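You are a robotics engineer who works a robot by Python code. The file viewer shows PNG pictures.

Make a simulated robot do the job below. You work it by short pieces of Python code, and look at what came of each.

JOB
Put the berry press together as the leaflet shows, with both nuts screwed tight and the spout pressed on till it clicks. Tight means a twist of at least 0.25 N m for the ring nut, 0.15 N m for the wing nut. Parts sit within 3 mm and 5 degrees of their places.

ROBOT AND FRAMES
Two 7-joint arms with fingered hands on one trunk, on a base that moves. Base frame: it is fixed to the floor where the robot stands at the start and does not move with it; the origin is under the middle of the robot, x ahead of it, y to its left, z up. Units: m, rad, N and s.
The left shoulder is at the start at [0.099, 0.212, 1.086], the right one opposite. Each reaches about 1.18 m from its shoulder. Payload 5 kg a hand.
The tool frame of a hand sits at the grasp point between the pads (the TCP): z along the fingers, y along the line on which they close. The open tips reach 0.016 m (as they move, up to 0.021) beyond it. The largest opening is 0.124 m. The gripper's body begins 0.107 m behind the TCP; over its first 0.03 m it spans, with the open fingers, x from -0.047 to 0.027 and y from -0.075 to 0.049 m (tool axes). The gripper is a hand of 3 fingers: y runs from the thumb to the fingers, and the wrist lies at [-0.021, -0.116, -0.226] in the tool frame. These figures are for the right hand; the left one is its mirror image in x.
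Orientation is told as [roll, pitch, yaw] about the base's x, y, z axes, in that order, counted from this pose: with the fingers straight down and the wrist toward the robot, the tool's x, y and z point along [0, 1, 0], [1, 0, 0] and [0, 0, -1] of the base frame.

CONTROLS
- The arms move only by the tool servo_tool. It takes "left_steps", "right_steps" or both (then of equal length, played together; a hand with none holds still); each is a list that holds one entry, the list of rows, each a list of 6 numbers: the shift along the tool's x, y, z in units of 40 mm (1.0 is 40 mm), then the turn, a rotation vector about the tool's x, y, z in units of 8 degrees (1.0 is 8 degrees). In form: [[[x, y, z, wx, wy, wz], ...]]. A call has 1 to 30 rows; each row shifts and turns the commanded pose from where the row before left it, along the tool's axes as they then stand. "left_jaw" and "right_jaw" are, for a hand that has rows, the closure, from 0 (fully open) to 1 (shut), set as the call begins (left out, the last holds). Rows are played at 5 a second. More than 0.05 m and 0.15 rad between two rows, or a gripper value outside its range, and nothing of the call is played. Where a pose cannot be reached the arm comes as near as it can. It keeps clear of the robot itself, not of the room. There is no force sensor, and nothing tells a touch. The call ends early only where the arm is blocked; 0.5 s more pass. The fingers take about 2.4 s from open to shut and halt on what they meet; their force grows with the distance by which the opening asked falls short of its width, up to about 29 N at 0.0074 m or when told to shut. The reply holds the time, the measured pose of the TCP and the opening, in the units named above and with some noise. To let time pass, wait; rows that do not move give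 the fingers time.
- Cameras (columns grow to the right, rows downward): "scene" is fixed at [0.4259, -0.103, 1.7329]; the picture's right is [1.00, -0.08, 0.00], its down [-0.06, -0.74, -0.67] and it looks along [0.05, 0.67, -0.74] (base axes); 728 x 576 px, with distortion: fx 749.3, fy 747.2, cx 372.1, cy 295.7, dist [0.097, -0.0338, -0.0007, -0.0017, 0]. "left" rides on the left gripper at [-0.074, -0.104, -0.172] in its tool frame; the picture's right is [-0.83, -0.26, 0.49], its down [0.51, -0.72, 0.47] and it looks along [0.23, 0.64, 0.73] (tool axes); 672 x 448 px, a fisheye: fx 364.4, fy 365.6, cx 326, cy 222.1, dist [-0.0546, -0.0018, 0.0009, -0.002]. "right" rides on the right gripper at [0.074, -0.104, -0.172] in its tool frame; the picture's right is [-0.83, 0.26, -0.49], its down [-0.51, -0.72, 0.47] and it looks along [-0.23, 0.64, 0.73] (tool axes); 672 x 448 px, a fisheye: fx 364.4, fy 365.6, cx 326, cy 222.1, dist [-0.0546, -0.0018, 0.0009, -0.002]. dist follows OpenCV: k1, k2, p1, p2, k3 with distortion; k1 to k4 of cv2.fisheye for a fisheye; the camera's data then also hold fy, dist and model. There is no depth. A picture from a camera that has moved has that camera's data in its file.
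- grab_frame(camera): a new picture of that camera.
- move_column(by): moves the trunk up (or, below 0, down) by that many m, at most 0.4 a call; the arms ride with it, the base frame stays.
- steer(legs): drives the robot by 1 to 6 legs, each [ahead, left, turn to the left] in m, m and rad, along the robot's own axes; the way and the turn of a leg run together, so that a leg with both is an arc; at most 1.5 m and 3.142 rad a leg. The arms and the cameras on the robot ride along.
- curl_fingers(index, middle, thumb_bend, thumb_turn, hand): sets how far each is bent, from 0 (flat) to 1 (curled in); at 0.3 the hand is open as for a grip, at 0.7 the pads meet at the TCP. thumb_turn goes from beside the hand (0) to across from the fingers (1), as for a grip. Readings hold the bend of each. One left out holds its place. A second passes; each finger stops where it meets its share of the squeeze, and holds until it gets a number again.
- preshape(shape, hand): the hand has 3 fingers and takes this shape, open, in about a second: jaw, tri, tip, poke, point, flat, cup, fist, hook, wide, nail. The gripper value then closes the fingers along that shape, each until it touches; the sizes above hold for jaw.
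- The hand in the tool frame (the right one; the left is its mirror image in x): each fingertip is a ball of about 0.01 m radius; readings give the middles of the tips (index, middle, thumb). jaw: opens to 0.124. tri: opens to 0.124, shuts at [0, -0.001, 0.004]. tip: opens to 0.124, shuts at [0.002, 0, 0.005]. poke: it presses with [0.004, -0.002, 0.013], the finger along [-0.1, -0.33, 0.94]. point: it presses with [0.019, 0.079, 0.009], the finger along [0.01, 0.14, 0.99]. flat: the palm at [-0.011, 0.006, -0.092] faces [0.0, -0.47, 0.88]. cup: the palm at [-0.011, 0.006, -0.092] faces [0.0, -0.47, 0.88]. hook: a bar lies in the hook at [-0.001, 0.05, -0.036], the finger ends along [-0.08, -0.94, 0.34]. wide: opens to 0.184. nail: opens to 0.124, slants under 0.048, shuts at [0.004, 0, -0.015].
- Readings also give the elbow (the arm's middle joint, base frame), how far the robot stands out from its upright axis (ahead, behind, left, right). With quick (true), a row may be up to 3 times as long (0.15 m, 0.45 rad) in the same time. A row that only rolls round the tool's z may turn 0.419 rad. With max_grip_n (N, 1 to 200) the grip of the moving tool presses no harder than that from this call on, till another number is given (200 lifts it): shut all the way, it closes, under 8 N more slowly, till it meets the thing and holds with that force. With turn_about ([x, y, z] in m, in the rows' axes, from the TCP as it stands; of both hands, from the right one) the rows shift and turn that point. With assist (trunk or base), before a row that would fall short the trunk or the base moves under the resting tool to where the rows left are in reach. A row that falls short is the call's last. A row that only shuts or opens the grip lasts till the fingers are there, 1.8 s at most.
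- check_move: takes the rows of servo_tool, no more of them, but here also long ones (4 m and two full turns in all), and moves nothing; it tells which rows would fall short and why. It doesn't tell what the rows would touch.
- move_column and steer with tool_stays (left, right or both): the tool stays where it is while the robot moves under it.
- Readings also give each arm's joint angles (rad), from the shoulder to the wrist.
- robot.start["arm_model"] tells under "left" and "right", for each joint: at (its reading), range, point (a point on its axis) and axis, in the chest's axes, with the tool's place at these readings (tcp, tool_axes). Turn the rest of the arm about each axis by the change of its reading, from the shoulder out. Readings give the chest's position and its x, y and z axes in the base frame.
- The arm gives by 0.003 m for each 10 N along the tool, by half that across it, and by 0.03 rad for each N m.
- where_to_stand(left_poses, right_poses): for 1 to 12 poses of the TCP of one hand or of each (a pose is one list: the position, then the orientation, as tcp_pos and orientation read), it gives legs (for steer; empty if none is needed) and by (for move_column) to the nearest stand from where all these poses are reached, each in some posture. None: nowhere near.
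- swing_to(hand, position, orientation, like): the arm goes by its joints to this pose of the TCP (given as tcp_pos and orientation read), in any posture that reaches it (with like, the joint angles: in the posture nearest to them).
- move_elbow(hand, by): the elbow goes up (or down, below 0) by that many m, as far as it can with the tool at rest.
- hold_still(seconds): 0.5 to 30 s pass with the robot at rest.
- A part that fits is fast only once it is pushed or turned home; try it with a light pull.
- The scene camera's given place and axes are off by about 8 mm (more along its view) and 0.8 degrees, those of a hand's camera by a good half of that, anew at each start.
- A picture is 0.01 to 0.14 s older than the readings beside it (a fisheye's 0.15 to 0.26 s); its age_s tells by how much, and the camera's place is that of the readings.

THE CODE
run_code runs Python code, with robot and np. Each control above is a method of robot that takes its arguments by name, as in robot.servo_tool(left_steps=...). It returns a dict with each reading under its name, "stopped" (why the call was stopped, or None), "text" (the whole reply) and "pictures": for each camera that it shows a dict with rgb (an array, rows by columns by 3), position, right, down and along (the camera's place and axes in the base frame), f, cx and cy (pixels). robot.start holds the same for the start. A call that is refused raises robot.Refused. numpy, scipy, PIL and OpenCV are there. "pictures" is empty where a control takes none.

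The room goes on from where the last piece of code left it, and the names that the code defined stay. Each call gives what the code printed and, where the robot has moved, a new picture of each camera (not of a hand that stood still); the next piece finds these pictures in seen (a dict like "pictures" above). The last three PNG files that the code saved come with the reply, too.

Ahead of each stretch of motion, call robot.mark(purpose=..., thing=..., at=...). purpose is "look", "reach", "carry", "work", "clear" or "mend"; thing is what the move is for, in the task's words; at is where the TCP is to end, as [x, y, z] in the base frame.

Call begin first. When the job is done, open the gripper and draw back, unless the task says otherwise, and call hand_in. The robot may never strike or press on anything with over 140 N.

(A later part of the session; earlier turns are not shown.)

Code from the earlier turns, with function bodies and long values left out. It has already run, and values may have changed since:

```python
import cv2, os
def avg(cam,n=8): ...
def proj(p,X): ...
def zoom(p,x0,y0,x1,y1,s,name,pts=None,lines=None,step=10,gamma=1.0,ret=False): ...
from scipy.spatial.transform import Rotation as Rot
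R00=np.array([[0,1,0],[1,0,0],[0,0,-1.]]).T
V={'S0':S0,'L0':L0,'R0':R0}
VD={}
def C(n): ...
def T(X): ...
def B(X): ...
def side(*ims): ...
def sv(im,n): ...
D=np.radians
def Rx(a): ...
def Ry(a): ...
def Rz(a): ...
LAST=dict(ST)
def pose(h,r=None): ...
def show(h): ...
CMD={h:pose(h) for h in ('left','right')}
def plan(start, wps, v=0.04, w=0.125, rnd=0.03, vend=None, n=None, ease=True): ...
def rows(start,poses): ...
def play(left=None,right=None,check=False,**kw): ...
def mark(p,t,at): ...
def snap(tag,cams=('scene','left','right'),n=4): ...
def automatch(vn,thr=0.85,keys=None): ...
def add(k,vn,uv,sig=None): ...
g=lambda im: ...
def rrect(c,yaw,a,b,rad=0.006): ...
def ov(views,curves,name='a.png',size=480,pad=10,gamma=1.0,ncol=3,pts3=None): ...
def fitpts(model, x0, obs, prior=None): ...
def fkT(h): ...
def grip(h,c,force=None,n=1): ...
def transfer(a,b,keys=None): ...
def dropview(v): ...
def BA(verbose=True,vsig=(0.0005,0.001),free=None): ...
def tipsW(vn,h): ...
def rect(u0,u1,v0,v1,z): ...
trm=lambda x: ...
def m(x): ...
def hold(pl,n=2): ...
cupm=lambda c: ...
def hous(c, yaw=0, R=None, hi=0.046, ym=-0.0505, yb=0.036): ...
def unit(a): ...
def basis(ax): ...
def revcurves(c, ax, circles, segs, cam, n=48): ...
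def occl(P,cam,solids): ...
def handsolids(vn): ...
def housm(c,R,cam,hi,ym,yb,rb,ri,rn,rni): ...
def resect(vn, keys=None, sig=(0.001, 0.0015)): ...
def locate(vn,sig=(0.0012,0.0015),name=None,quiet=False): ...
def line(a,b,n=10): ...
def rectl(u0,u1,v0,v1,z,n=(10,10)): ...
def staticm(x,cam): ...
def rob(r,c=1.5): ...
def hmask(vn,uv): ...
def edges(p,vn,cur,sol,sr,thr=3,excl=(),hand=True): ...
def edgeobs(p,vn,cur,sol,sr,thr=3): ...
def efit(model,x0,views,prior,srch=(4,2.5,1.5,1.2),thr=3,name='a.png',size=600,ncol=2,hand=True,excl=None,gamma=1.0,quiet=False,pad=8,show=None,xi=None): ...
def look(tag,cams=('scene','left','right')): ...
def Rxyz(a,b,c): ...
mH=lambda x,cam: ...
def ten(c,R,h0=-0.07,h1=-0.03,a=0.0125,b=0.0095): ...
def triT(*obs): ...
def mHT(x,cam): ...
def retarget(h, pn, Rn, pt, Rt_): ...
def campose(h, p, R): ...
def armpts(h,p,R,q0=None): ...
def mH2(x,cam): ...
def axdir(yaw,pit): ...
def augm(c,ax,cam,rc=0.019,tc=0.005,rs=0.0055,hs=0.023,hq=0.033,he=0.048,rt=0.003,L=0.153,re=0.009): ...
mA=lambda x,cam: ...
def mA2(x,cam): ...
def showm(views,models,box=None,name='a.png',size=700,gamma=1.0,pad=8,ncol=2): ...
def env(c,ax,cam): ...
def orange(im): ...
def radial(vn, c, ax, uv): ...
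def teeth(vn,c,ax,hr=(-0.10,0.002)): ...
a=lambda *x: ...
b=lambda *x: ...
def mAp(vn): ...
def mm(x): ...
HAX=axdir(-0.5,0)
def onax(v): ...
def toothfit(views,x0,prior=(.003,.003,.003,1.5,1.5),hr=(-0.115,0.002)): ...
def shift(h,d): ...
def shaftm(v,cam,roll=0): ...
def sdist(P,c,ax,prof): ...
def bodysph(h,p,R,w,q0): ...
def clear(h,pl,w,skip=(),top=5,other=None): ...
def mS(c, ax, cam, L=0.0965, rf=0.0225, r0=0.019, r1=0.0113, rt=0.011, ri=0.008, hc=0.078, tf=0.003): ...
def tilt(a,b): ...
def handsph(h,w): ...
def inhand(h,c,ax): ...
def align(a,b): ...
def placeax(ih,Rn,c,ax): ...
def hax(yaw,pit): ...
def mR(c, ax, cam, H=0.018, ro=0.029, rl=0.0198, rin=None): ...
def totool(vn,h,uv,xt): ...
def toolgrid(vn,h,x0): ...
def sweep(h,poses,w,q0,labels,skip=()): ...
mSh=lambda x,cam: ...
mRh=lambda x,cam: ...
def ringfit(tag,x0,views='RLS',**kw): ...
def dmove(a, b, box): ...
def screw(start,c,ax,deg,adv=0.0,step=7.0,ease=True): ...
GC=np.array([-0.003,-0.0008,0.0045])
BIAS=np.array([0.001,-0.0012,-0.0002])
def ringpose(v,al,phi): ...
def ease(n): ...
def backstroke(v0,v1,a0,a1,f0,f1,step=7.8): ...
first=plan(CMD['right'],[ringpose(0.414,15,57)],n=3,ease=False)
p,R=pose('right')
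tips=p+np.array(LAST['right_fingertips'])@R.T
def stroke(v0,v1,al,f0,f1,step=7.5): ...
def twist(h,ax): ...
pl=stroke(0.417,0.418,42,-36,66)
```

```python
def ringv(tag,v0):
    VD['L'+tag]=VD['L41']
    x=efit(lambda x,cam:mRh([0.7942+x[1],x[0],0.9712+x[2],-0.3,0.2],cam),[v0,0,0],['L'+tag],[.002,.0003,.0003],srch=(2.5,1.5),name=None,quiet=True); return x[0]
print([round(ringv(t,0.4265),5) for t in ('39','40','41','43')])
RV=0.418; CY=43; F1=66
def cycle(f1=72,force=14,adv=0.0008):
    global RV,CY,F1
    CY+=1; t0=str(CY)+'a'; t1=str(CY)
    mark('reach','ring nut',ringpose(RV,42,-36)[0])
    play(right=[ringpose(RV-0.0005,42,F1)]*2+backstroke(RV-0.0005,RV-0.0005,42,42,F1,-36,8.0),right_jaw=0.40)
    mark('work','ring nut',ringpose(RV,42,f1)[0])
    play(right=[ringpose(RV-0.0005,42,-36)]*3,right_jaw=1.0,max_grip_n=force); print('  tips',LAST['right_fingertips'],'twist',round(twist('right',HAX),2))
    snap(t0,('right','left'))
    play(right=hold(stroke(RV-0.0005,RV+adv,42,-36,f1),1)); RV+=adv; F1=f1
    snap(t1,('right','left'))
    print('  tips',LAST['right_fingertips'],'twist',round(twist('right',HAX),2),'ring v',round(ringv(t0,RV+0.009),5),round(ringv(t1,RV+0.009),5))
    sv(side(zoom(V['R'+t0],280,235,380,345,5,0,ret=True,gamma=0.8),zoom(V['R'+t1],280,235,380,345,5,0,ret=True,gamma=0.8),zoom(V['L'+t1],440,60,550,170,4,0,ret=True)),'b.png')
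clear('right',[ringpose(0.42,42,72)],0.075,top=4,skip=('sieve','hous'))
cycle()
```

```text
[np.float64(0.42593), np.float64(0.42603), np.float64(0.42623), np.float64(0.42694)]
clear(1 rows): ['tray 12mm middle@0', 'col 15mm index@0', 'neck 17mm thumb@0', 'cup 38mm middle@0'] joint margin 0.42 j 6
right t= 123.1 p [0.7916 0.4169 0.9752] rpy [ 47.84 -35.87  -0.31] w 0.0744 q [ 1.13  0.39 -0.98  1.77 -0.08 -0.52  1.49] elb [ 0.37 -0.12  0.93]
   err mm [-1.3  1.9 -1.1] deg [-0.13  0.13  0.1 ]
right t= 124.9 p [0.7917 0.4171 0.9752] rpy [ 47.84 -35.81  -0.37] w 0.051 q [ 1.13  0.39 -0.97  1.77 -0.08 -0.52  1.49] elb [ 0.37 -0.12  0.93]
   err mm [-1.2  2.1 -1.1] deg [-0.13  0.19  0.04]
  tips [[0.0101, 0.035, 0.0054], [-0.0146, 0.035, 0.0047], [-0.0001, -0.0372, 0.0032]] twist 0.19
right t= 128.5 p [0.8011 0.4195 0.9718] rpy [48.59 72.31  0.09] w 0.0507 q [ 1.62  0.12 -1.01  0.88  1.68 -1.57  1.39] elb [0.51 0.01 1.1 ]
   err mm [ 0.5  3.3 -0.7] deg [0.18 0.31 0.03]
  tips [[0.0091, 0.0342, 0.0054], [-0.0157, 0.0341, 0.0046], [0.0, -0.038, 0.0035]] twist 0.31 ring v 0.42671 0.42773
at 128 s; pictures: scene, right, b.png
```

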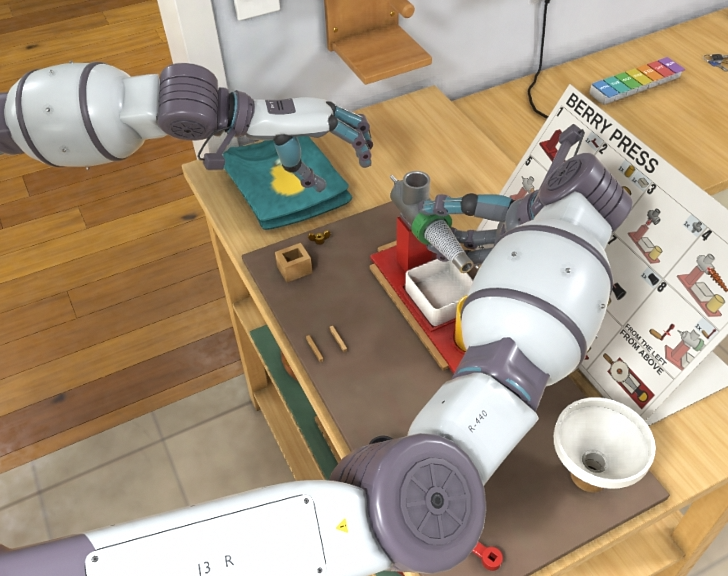

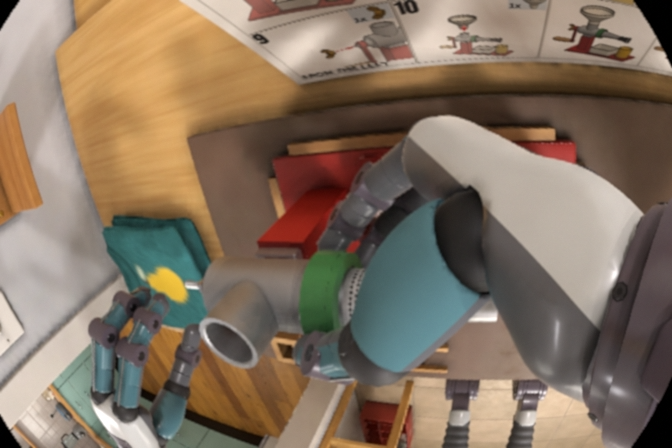

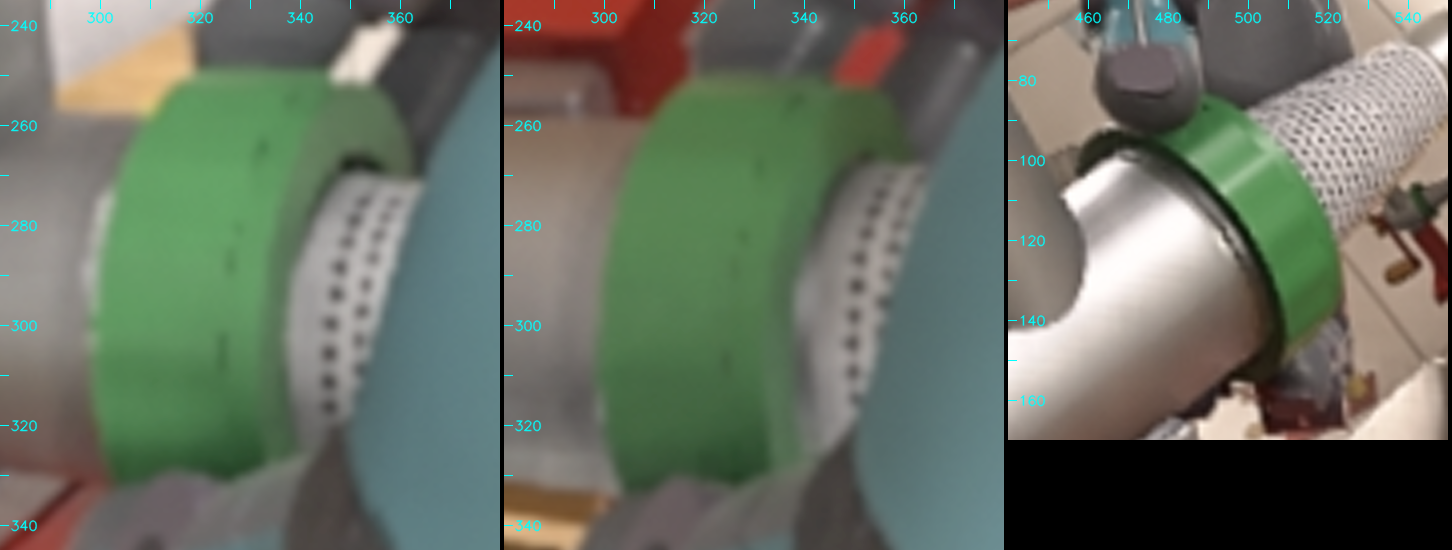

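```python
for a_,b_ in [('L41','L43'),('L43','L44a'),('L44a','L44')]:
    print(a_,b_,'neck',dmove(a_,b_,(388,78,445,135)),'back',dmove(a_,b_,(385,150,440,205)),'stud',dmove(a_,b_,(360,195,385,218)),'leaflet',dmove(a_,b_,(310,50,390,120)))
snap('44s',('scene',))
sv(np.vstack([side(*[zoom(V[v],470,45,580,135,4.3,0,ret=True) for v in ('L32','L43','L44')]),side(*[zoom(V[v],400,195,488,285,5.38,0,ret=True) for v in ('S32','S43','S44s')])]),'a.png')
```

```text
L41 L43 neck [-0.07 -0.29  0.88] back [ 0.31 -0.01  0.99] stud [0.26 0.51 0.98] leaflet [-0.02 -0.37  0.97]
L43 L44a neck [ 0.21 -0.07  0.88] back [ 0.09 -0.67  0.98] stud [-1.29 -0.43  0.98] leaflet [-0.04  0.3   0.97]
L44a L44 neck [-0.83  0.6   0.9 ] back [-0.35  0.75  0.98] stud [0.59 1.06 0.98] leaflet [-0.28 -0.14  0.97]
at 128 s; pictures: a.png
```

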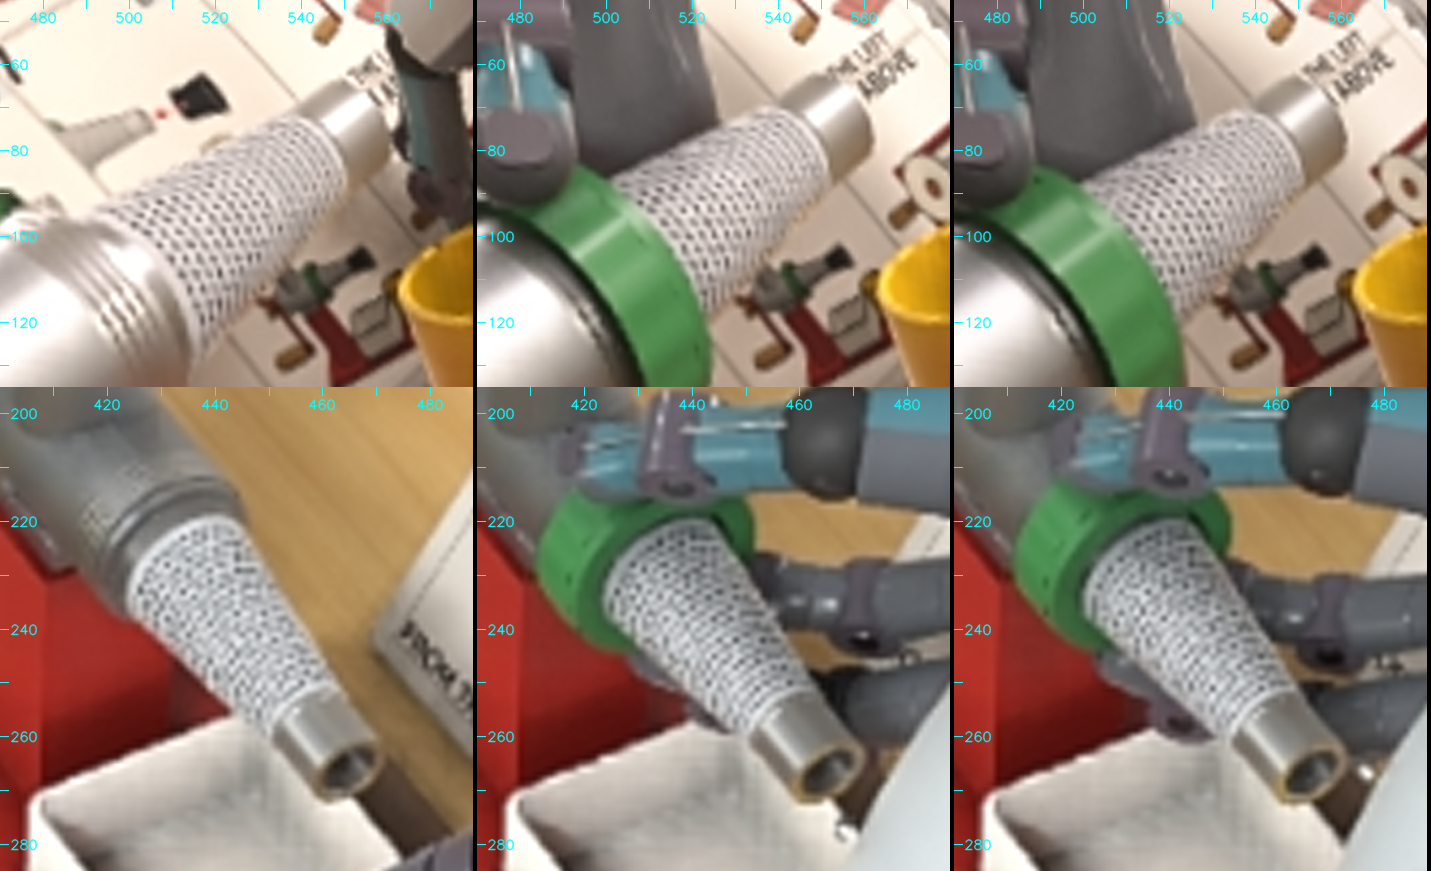

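```python
cycle(adv=0.001)
```

```text
right t= 133.4 p [0.7905 0.4171 0.9745] rpy [ 47.67 -35.81  -0.14] w 0.0734 q [ 1.16  0.4  -1.01  1.77 -0.1  -0.52  1.54] elb [ 0.38 -0.12  0.94]
   err mm [-2.4  1.3 -1.8] deg [-0.27  0.19  0.17]
right t= 135.1 p [0.791  0.4169 0.9742] rpy [ 47.9  -35.81  -0.31] w 0.0521 q [ 1.16  0.4  -1.01  1.77 -0.1  -0.52  1.54] elb [ 0.38 -0.12  0.94]
   err mm [-2.   1.1 -2.1] deg [-0.08  0.19  0.13]
  tips [[0.0086, 0.0354, 0.0044], [-0.0156, 0.0353, 0.0046], [0.0014, -0.037, 0.003]] twist 0.19
right t= 138.7 p [0.8001 0.4185 0.9711] rpy [48.7  72.42  0.15] w 0.0505 q [ 1.64  0.13 -1.07  0.88  1.74 -1.54  1.38] elb [0.52 0.   1.1 ]
   err mm [-0.5  1.3 -1.4] deg [ 0.22  0.42 -0.02]
  tips [[0.0078, 0.0358, 0.0045], [-0.0148, 0.0345, 0.0045], [0.0005, -0.0381, 0.0032]] twist 0.42 ring v 0.42783 0.42848
at 139 s; pictures: scene, b.png
```

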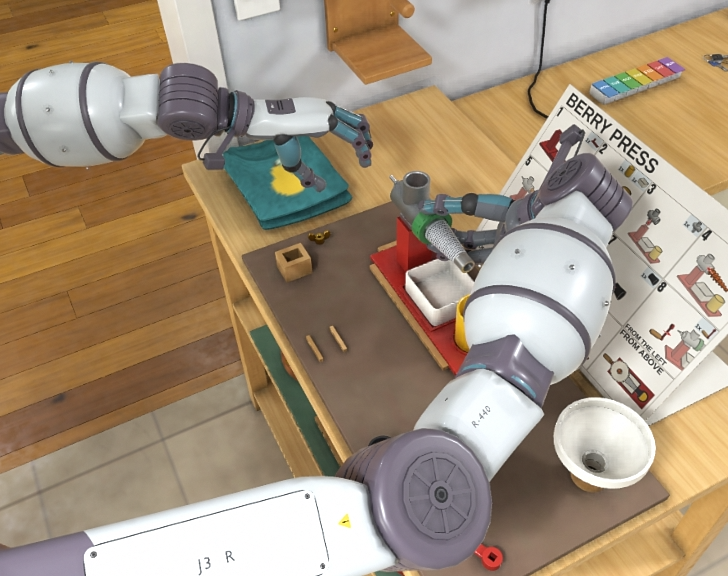

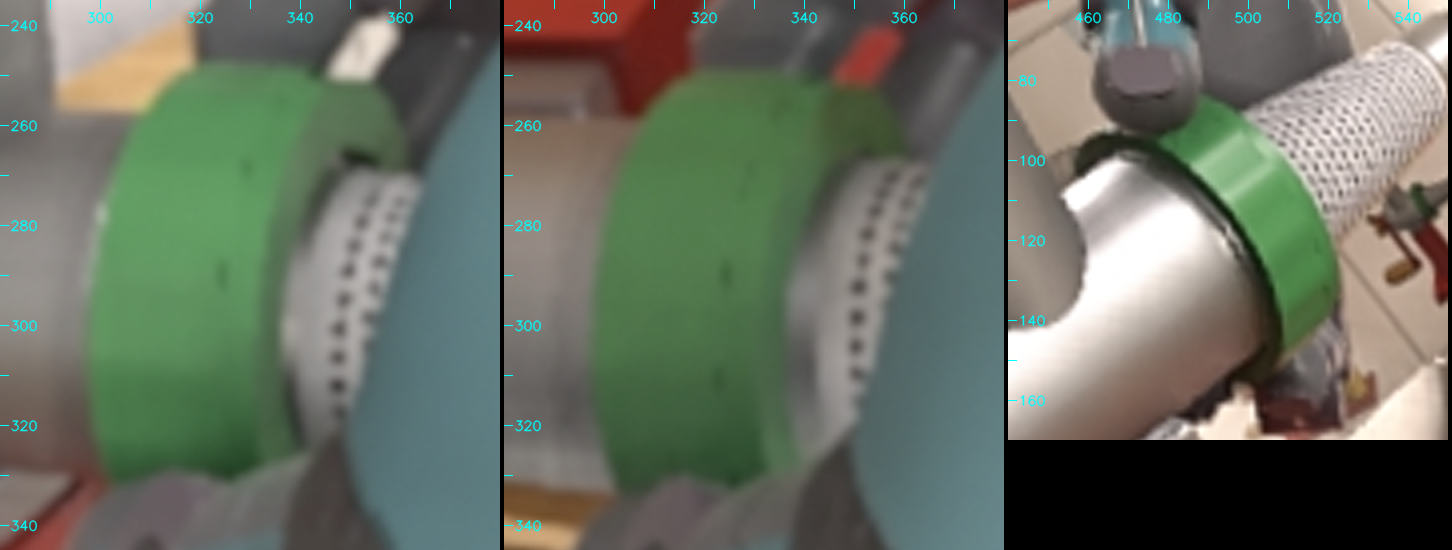

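```python
cycle(adv=0.0008)
```

```text
right t= 143.6 p [0.7924 0.4203 0.973 ] rpy [ 47.73 -35.81   0.03] w 0.0744 q [ 1.18  0.41 -1.04  1.77 -0.13 -0.52  1.59] elb [ 0.38 -0.13  0.94]
   err mm [-0.5  3.5 -3.3] deg [-0.22  0.19  0.37]
right t= 145.3 p [0.7929 0.4201 0.9727] rpy [ 47.9  -35.64  -0.08] w 0.0514 q [ 1.18  0.41 -1.04  1.77 -0.13 -0.52  1.59] elb [ 0.38 -0.13  0.94]
   err mm [-0.1  3.3 -3.6] deg [-0.08  0.36  0.36]
  tips [[0.0097, 0.0357, 0.005], [-0.0149, 0.034, 0.0052], [0.0003, -0.0366, 0.0042]] twist 0.36
right t= 148.9 p [0.7995 0.4203 0.9715] rpy [49.56 72.36  1.12] w 0.0506 q [ 1.65  0.13 -1.1   0.87  1.77 -1.53  1.37] elb [0.51 0.   1.11]
   err mm [-1.1  2.3 -1. ] deg [0.48 0.37 0.14]
  tips [[0.0087, 0.0333, 0.005], [-0.0162, 0.0338, 0.0048], [-0.0001, -0.0377, 0.0028]] twist 0.37 ring v 0.4287 0.42978
at 149 s; pictures: scene, b.png
```

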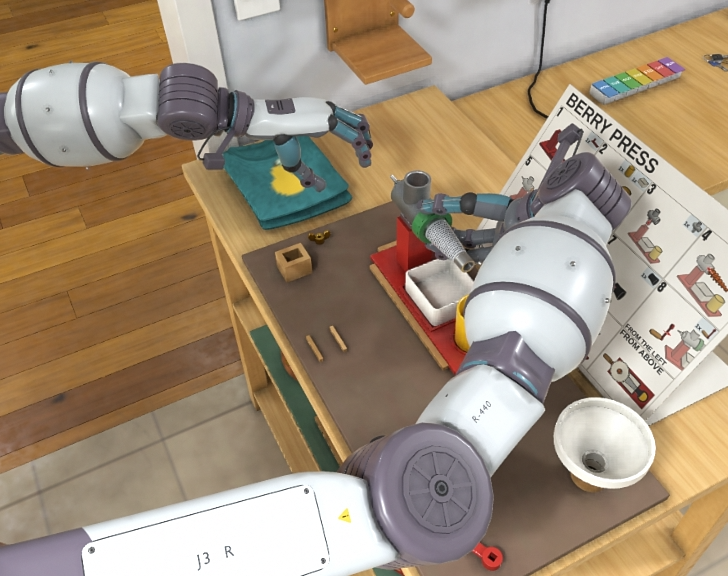

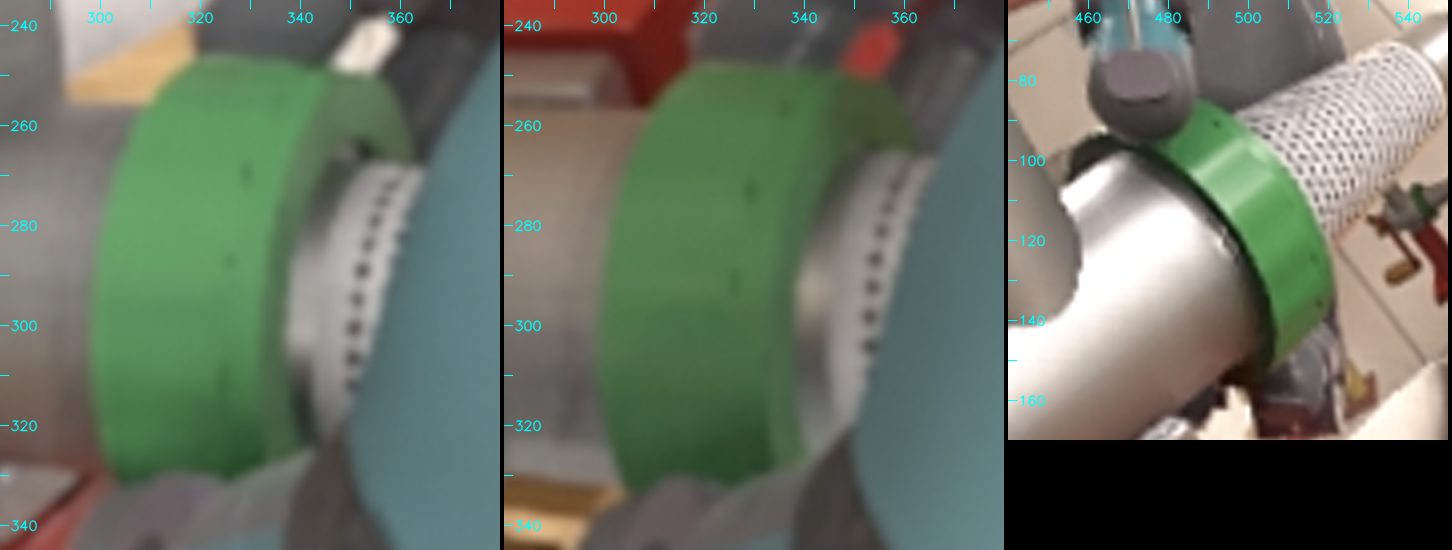

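```python
def resync(h,dp,dr): CMD[h]=(CMD[h][0]+np.array(dp)/1000,Rot.from_rotvec(D(np.array(dr,float))).as_matrix()@CMD[h][1])
resync('right',(-0.8,2.2,-1.5),(0.2,0.3,0.15)); BIAS=np.zeros(3); RV=0.4206
cycle(adv=0.0008)
```

```text
right t= 152.7 p [0.7921 0.4196 0.9742] rpy [ 47.56 -36.04   0.09] w 0.0732 q [ 1.21  0.42 -1.08  1.77 -0.16 -0.53  1.66] elb [ 0.39 -0.13  0.95]
   err mm [ 0.2  0.8 -2.3] deg [-0.36 -0.04  0.33]
right t= 154.4 p [0.7918 0.4193 0.9751] rpy [ 47.73 -35.98  -0.08] w 0.0513 q [ 1.21  0.42 -1.08  1.77 -0.16 -0.53  1.66] elb [ 0.39 -0.13  0.95]
   err mm [-0.2  0.5 -1.4] deg [-0.22  0.02  0.26]
  tips [[0.0075, 0.0347, 0.0052], [-0.0165, 0.0348, 0.005], [0.0005, -0.0369, 0.0033]] twist 0.02
right t= 158.0 p [0.8008 0.4228 0.972 ] rpy [48.13 72.02 -0.31] w 0.0496 q [ 1.68  0.14 -1.16  0.87  1.82 -1.5   1.37] elb [ 0.52 -0.    1.12]
   err mm [ 1.2  2.8 -0.7] deg [0.04 0.02 0.07]
  tips [[0.0091, 0.0342, 0.0049], [-0.016, 0.0334, 0.0051], [-0.0007, -0.0379, 0.0049]] twist 0.02 ring v 0.42966 0.43079
at 158 s; pictures: scene, b.png
```

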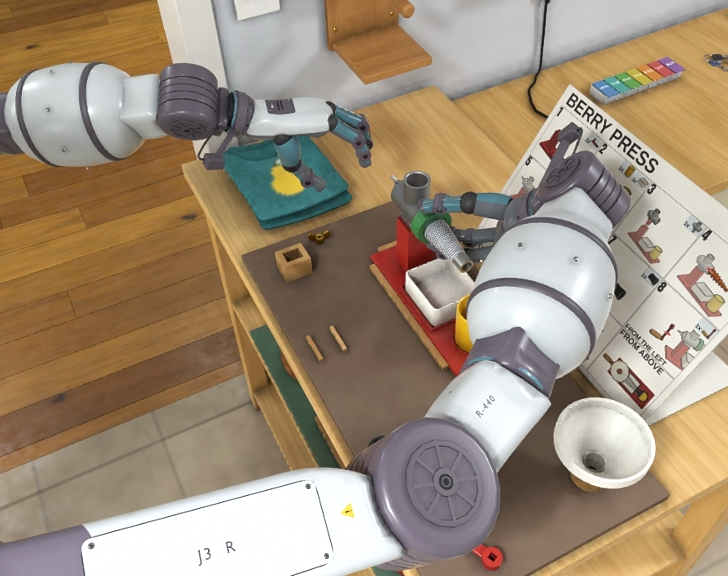

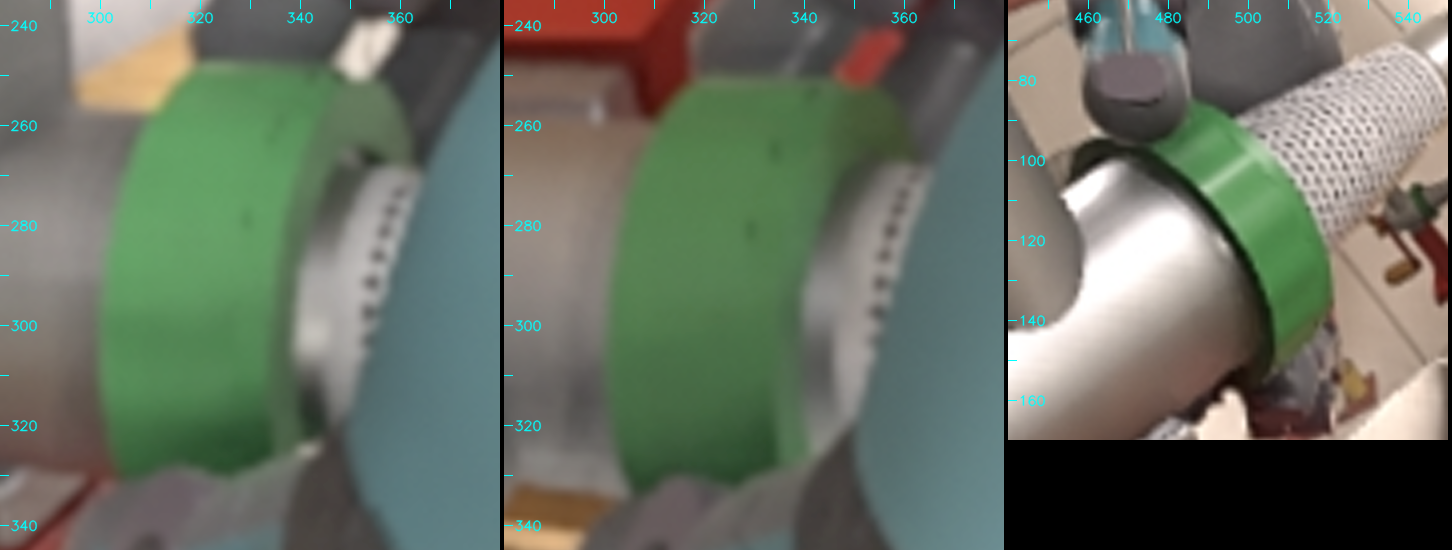

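```python
RV=0.4208
cycle(adv=0.0005)
```

```text
right t= 161.8 p [0.7913 0.4209 0.9747] rpy [ 47.73 -36.21  -0.08] w 0.0746 q [ 1.23  0.43 -1.11  1.77 -0.2  -0.53  1.72] elb [ 0.4  -0.14  0.96]
   err mm [-0.6  1.9 -1.8] deg [-0.22 -0.21  0.26]
right t= 163.5 p [0.7934 0.4219 0.9743] rpy [ 47.9  -36.15  -0.43] w 0.0514 q [ 1.23  0.43 -1.11  1.76 -0.2  -0.53  1.72] elb [ 0.39 -0.14  0.96]
   err mm [ 1.5  2.9 -2.2] deg [-0.08 -0.15  0.02]
  tips [[0.009, 0.0352, 0.0046], [-0.0153, 0.0343, 0.005], [0.0004, -0.0378, 0.0028]] twist -0.15
right t= 167.1 p [0.8012 0.4225 0.9696] rpy [48.01 71.91 -0.08] w 0.0474 q [ 1.7   0.15 -1.23  0.87  1.88 -1.47  1.35] elb [ 0.52 -0.01  1.13]
   err mm [ 1.6  2.6 -3.1] deg [ 0.   -0.09  0.41]
  tips [[0.0094, 0.0309, 0.0058], [-0.0164, 0.0313, 0.0054], [-0.0007, -0.0377, 0.0029]] twist -0.09 ring v 0.43038 0.43104
at 167 s; pictures: scene, b.png
```

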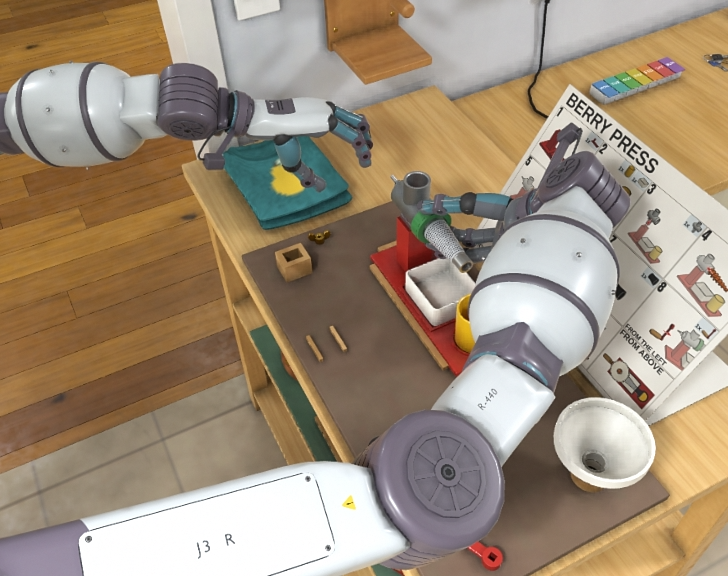

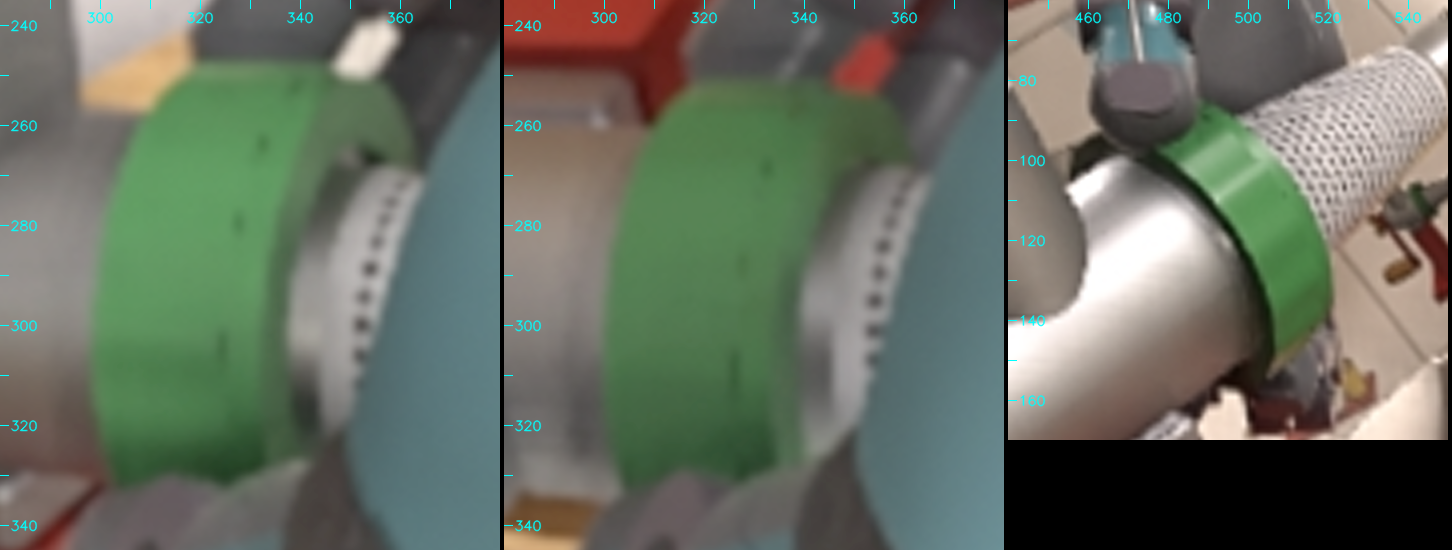

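```python
import inspect
show('right'); show('left')
print(RV,F1,CY)
```

```text
right t= 167.1 p [0.8012 0.4225 0.9696] rpy [48.01 71.91 -0.08] w 0.0474 q [ 1.7   0.15 -1.23  0.87  1.88 -1.47  1.35] elb [ 0.52 -0.01  1.13]
left t= 167.1 p [0.7351 0.6041 0.9635] rpy [ -0.34 -27.85 -13.66] w 0.0617 q [ 0.64  1.09 -0.26  2.04  0.68 -0.69  0.49] elb [0.15 0.88 1.04]
0.4213 72 48
at 167 s; pictures: none, as the robot has not moved
```

```python
snap('48b',('right','left','scene'))
sv(V['R48b']['rgb'],'a.png')
sv(side(zoom(V['L48b'],400,20,600,220,4,0,ret=True)),'b.png')
sv(V['S48b']['rgb'],'c.png')
```

```text
at 167 s; pictures: a.png, b.png, c.png
```

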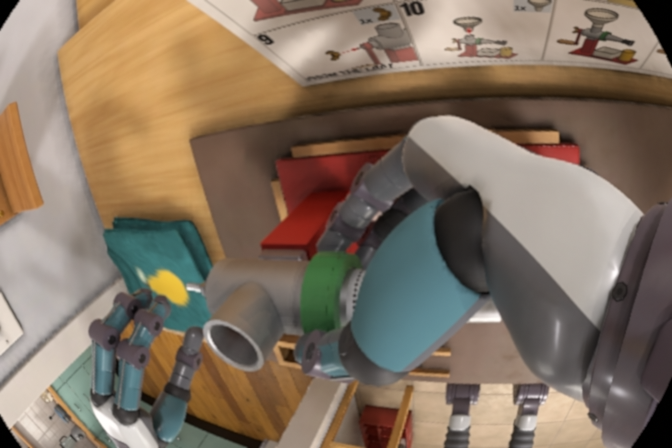

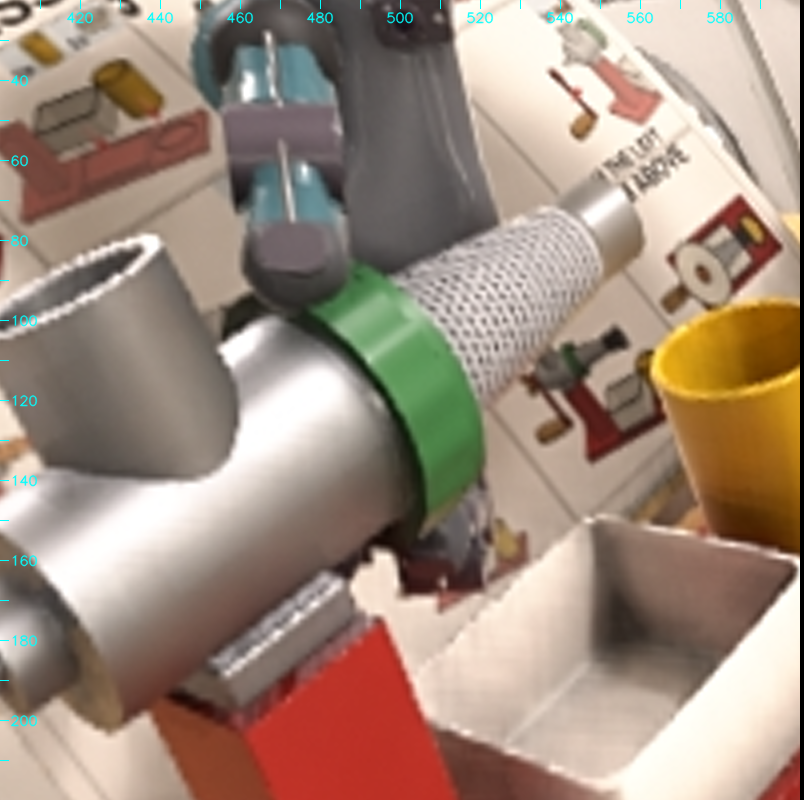

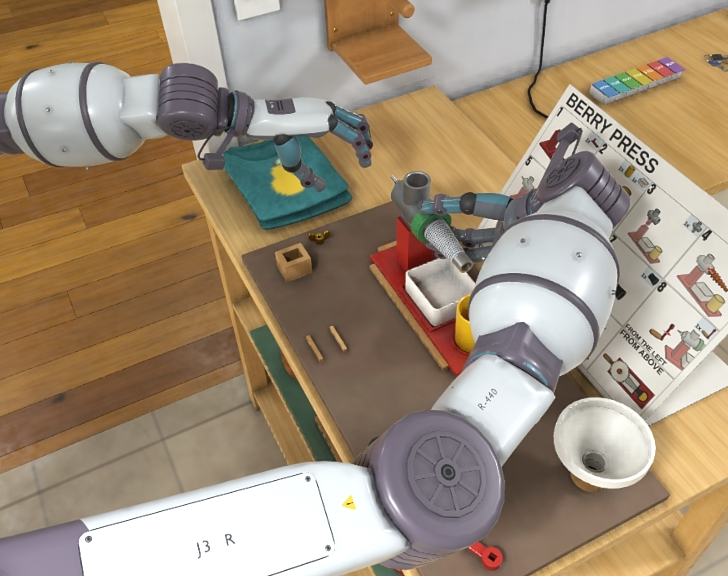

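```python
CY+=1
mark('reach','ring nut',ringpose(RV,42,-36)[0])
play(right=[ringpose(RV-0.0005,42,F1)]*2+backstroke(RV-0.0005,RV-0.0005,42,42,F1,-36,8.0),right_jaw=0.40)
tw0=twist('right',HAX); print('free twist',tw0)
mark('work','ring nut',ringpose(RV,42,10)[0])
play(right=[ringpose(RV-0.0005,42,-36)]*3,right_jaw=1.0,max_grip_n=17); print('  tips',LAST['right_fingertips'],'twist',round(twist('right',HAX),2))
snap('49a',('right','left'))
play(right=hold(stroke(RV-0.0005,RV,42,-36,10),1)); F1=10
snap('49',('right','left'))
print('  tips',LAST['right_fingertips'],'twist',round(twist('right',HAX),2),'ring v',round(ringv('49a',RV+0.009),5),round(ringv('49',RV+0.009),5))
sv(side(zoom(V['R49a'],280,235,380,345,5,0,ret=True,gamma=0.8),zoom(V['R49'],280,235,380,345,5,0,ret=True,gamma=0.8),zoom(V['L49'],440,60,550,170,4,0,ret=True)),'b.png')
```

```text
right t= 172.2 p [0.7933 0.4203 0.9748] rpy [ 48.01 -36.1   -0.25] w 0.073 q [ 1.27  0.45 -1.16  1.76 -0.23 -0.54  1.79] elb [ 0.4  -0.14  0.97]
   err mm [ 1.3  0.8 -1.7] deg [ 0.01 -0.1   0.25]
free twist -0.09631684524743488
right t= 173.9 p [0.7924 0.4211 0.9736] rpy [ 47.9  -35.92  -0.31] w 0.0496 q [ 1.27  0.45 -1.16  1.76 -0.23 -0.54  1.79] elb [ 0.4  -0.14  0.97]
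   err mm [ 0.5  1.6 -2.9] deg [-0.08  0.08  0.13]
  tips [[0.0087, 0.0347, 0.0047], [-0.0158, 0.0331, 0.0051], [-0.0004, -0.0371, 0.0029]] twist 0.08
right t= 176.0 p [0.7969 0.4224 0.9738] rpy [48.13  9.74 -0.14] w 0.0492 q [ 1.68  0.46 -1.41  1.62  0.97 -0.74  1.63] elb [ 0.49 -0.14  1.12]
   err mm [ 0.8  2.5 -3. ] deg [ 0.13 -0.26  0.34]
  tips [[0.0087, 0.0347, 0.0047], [-0.0154, 0.0344, 0.0055], [0.0003, -0.0374, 0.0037]] twist -0.26 ring v 0.43073 0.43208
at 176 s; pictures: scene, right, b.png
```

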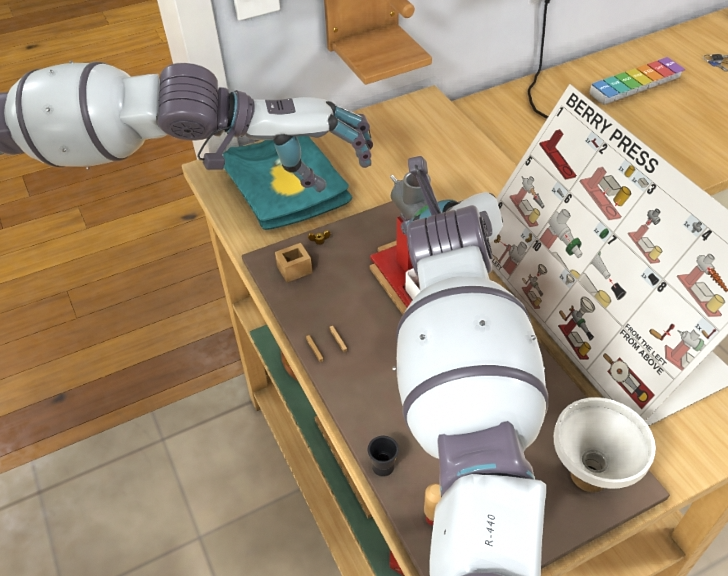

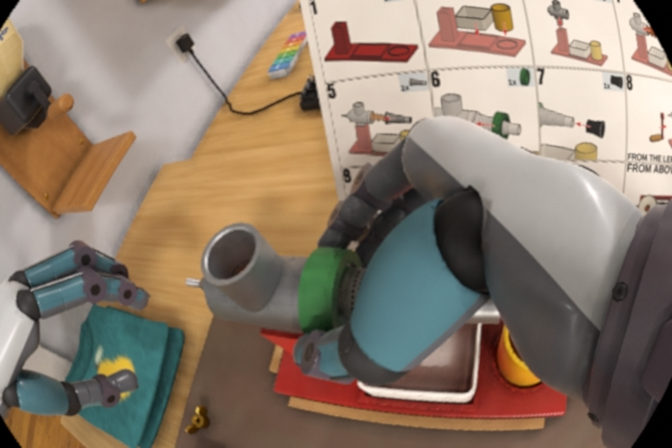

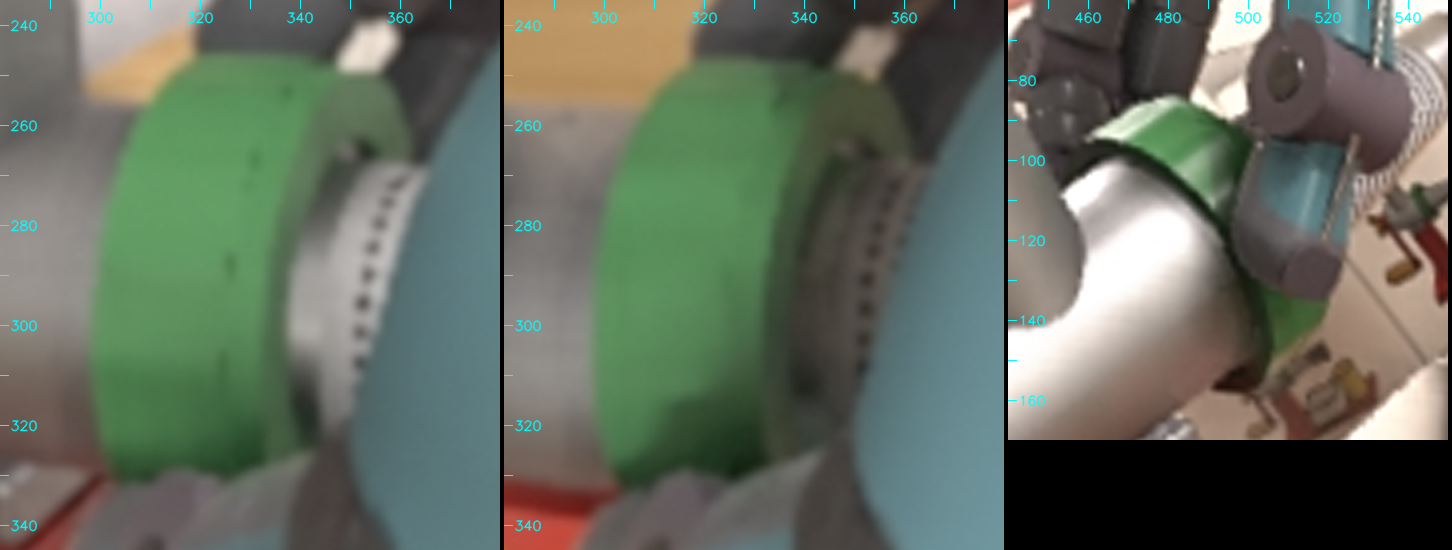

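```python
def enh(p,box,s=8):
    x0,y0,x1,y1=box
    g=p['rgb'].astype(np.float32)[...,1]
    h=(g+1)/(cv2.GaussianBlur(g,(0,0),3)+1)
    im=np.clip((h-1)*700+150,0,255).astype(np.uint8)
    return zoom(np.dstack([im]*3),x0,y0,x1,y1,s,0,ret=True)
snap('49c',('right','left'),n=8)
sv(side(enh(V['R49a'],(295,240,365,335),7),enh(V['R49'],(295,240,365,335),7),enh(V['R49c'],(295,240,365,335),7)),'b.png')
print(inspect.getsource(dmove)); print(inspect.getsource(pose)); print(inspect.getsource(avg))
for t in ['L49a','L49','L49c']:
    print(t,dmove(V['L48b'],V[t],(395,75,445,105)), dmove(V['L48b'],V[t],(440,190,500,220)))
print(LAST['text'] if 'text' in LAST else LAST.keys())
```

```text
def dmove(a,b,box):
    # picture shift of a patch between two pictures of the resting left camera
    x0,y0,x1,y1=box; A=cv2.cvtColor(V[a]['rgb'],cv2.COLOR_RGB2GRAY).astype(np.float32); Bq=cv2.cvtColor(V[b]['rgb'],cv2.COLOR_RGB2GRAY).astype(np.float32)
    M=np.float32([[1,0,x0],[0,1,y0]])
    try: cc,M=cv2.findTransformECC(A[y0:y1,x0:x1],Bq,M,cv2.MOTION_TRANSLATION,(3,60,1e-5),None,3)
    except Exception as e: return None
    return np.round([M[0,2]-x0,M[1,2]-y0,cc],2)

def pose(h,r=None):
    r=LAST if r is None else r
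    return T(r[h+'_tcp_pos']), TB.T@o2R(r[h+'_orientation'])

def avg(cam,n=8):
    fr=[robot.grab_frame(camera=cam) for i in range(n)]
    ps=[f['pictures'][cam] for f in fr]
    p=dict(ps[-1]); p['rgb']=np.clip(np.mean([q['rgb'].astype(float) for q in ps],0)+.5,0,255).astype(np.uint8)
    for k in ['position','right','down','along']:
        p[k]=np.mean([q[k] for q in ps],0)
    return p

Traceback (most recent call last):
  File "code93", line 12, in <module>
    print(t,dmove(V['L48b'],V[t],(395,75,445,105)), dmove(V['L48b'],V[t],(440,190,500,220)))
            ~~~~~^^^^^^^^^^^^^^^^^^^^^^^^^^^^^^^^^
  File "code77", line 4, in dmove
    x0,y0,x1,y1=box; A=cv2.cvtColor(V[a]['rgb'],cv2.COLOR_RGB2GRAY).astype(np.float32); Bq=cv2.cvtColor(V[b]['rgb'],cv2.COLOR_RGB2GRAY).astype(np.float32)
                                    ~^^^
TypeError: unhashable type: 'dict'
at 176 s; pictures: b.png
```

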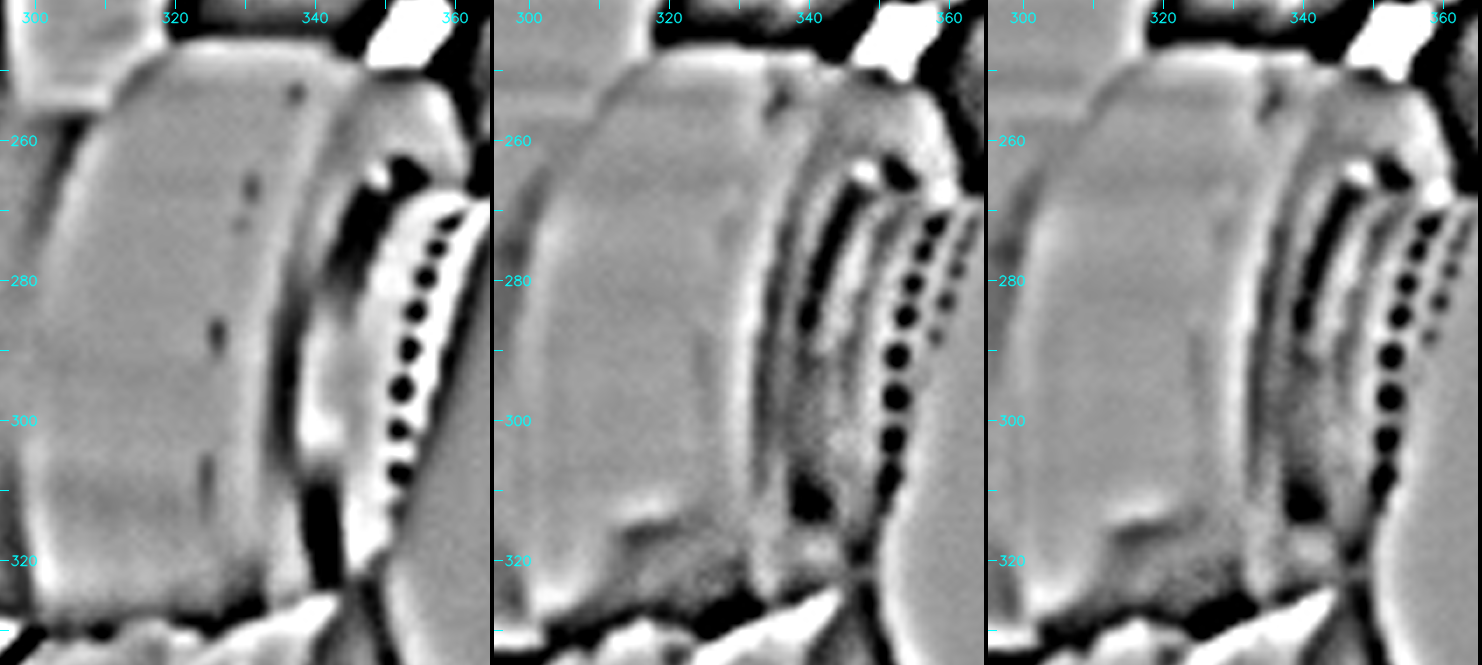

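```python
for t in ['L49a','L49','L49c']:
    print(t,dmove('L48b',t,(395,75,445,105)), dmove('L48b',t,(440,190,500,220)))
print([k for k in V if k[0]=='R'][-14:])
print(LAST.keys())
```

```text
L49a [-0.71  0.45  0.69] [0.18 0.44 0.99]
L49 [-1.43  1.62  0.71] [0.57 1.02 0.97]
L49c [-1.43  1.59  0.71] [0.58 1.02 0.97]
['R44a', 'R44', 'R45a', 'R45', 'R46a', 'R46', 'R47a', 'R47', 'R48a', 'R48', 'R48b', 'R49a', 'R49', 'R49c']
dict_keys(['stopped', 'text', 'clock', 'left_tcp_pos', 'left_orientation', 'left_gripper_width', 'left_shape', 'left_bend', 'left_fingertips', 'left_joint angles', 'left_elbow', 'right_tcp_pos', 'right_orientation', 'right_gripper_width', 'right_shape', 'right_bend', 'right_fingertips', 'right_joint angles', 'right_elbow', 'trunk travel left (down, up)', 'robot x, y, heading', 'stands out', 'chest position', 'chest axes', 'pictures', 'arm_model', "left joints allow a turn about the tool's z of", "right joints allow a turn about the tool's z of", 'right hand out of reach, approached as far as the arm can'])
at 176 s; pictures: none, as the robot has not moved
```

```python
def unwrap(vn,v0,a0=-150,a1=150,fit=True,s=3):
    p=C(vn)
    x=efit(lambda x,cam:mRh([0.7942+x[1],x[0],0.9712+x[2],-0.3,0.2],cam),[v0,0,0],[vn],[.003,.003,.003],srch=(5,3,1.5),name=None,quiet=True) if fit else [v0,0,0]
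    c=np.array([0.7942+x[1],x[0],0.9712+x[2]]); print(vn,c.round(4))
    A=np.radians(np.arange(a0*s,a1*s)/s); Hs=np.linspace(-0.002,0.02,130)
    n=np.stack([np.sin(A),0*A,np.cos(A)],1)
    P=c[None,None]+0.029*n[None]+Hs[:,None,None]*np.array([0,-1,0])
    cam=T(p['position'])
    uv=proj(p,np.array([B(q) for q in P.reshape(-1,3)])).reshape(len(Hs),len(A),2).astype(np.float32)
    g=p['rgb'].astype(np.float32)[...,1]; h=(g+1)/(cv2.GaussianBlur(g,(0,0),3)+1)
    im=np.clip((h-1)*900+150,0,255).astype(np.uint8)
    o=cv2.remap(im,uv[...,0],uv[...,1],cv2.INTER_CUBIC); vis=((cam-P)*n[None]).sum(-1)>0
    o=np.dstack([o*vis]*3).astype(np.uint8).copy()
    for a in range(a0,a1,30): cv2.putText(o,str(a),((a-a0)*s,12),0,0.4,(0,255,255),1)
    cv2.putText(o,vn,(5,120),0,0.5,(255,255,0),1)
    return o
ims=[unwrap(t,0.431) for t in ['R47a','R47','R48a','R48','R49a','R49']]
sv(np.vstack(ims),'b.png')
```

```text
R47a [0.7968 0.4295 0.9701]
R47 [0.7946 0.4283 0.9715]
R48a [0.797  0.4308 0.9711]
R48 [0.796  0.4291 0.971 ]
R49a [0.7965 0.4321 0.971 ]
R49 [0.7977 0.4331 0.9708]
at 176 s; pictures: b.png
```

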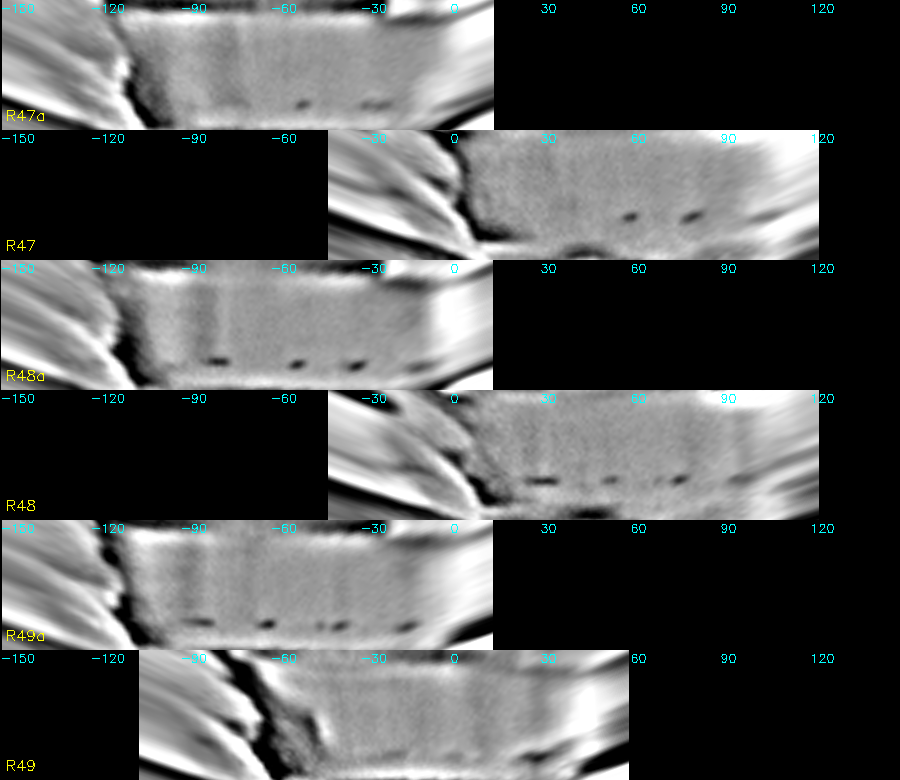

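```python
mark('work','ring nut',ringpose(RV,42,44)[0])
play(right=stroke(RV,RV+0.0002,42,10,44)); F1=44; RV+=0.0002
print('  tips',LAST['right_fingertips'],'twist',round(twist('right',HAX),2))
snap('50',('right','left'),n=8)
tw=[]
for i in range(8):
    r=robot.grab_frame(camera='right'); p,R=pose('right',r) if 'right_tcp_pos' in r else pose('right'); tw.append(np.degrees(Rot.from_matrix(R@CMD['right'][1].T).as_rotvec()@HAX))
print(np.round(tw,2))
print(dmove('L48b','L50',(395,75,445,105)), dmove('L48b','L50',(440,190,500,220)))
ims=[unwrap(t,0.431) for t in ['R48','R49a','R49','R50']]
sv(np.vstack(ims),'b.png')
sv(side(zoom(V['R49'],280,235,380,345,5,0,ret=True,gamma=0.8),zoom(V['R50'],280,235,380,345,5,0,ret=True,gamma=0.8),zoom(V['L50'],440,60,550,170,4,0,ret=True)),'a.png')
```

```text
right t= 177.5 p [0.7975 0.425  0.9717] rpy [48.13 43.03  0.43] w 0.0484 q [ 1.72  0.33 -1.34  1.29  1.62 -1.07  1.39] elb [ 0.51 -0.09  1.14]
   err mm [-1.2  4.9 -3.3] deg [ 0.09 -0.97  0.85]
  tips [[0.0104, 0.033, 0.0039], [-0.0156, 0.0328, 0.0052], [-0.0025, -0.0379, 0.0044]] twist -0.97
[-0.97 -0.97 -0.97 -0.97 -0.97 -0.97 -0.97 -0.97]
[-1.05  0.44  0.83] [ 0.23 -0.09  0.97]
R48 [0.796  0.4291 0.971 ]
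R49a [0.7965 0.4321 0.971 ]
R49 [0.7977 0.4331 0.9708]
R50 [0.7968 0.4279 0.9739]
at 178 s; pictures: scene, right, b.png, a.png
```

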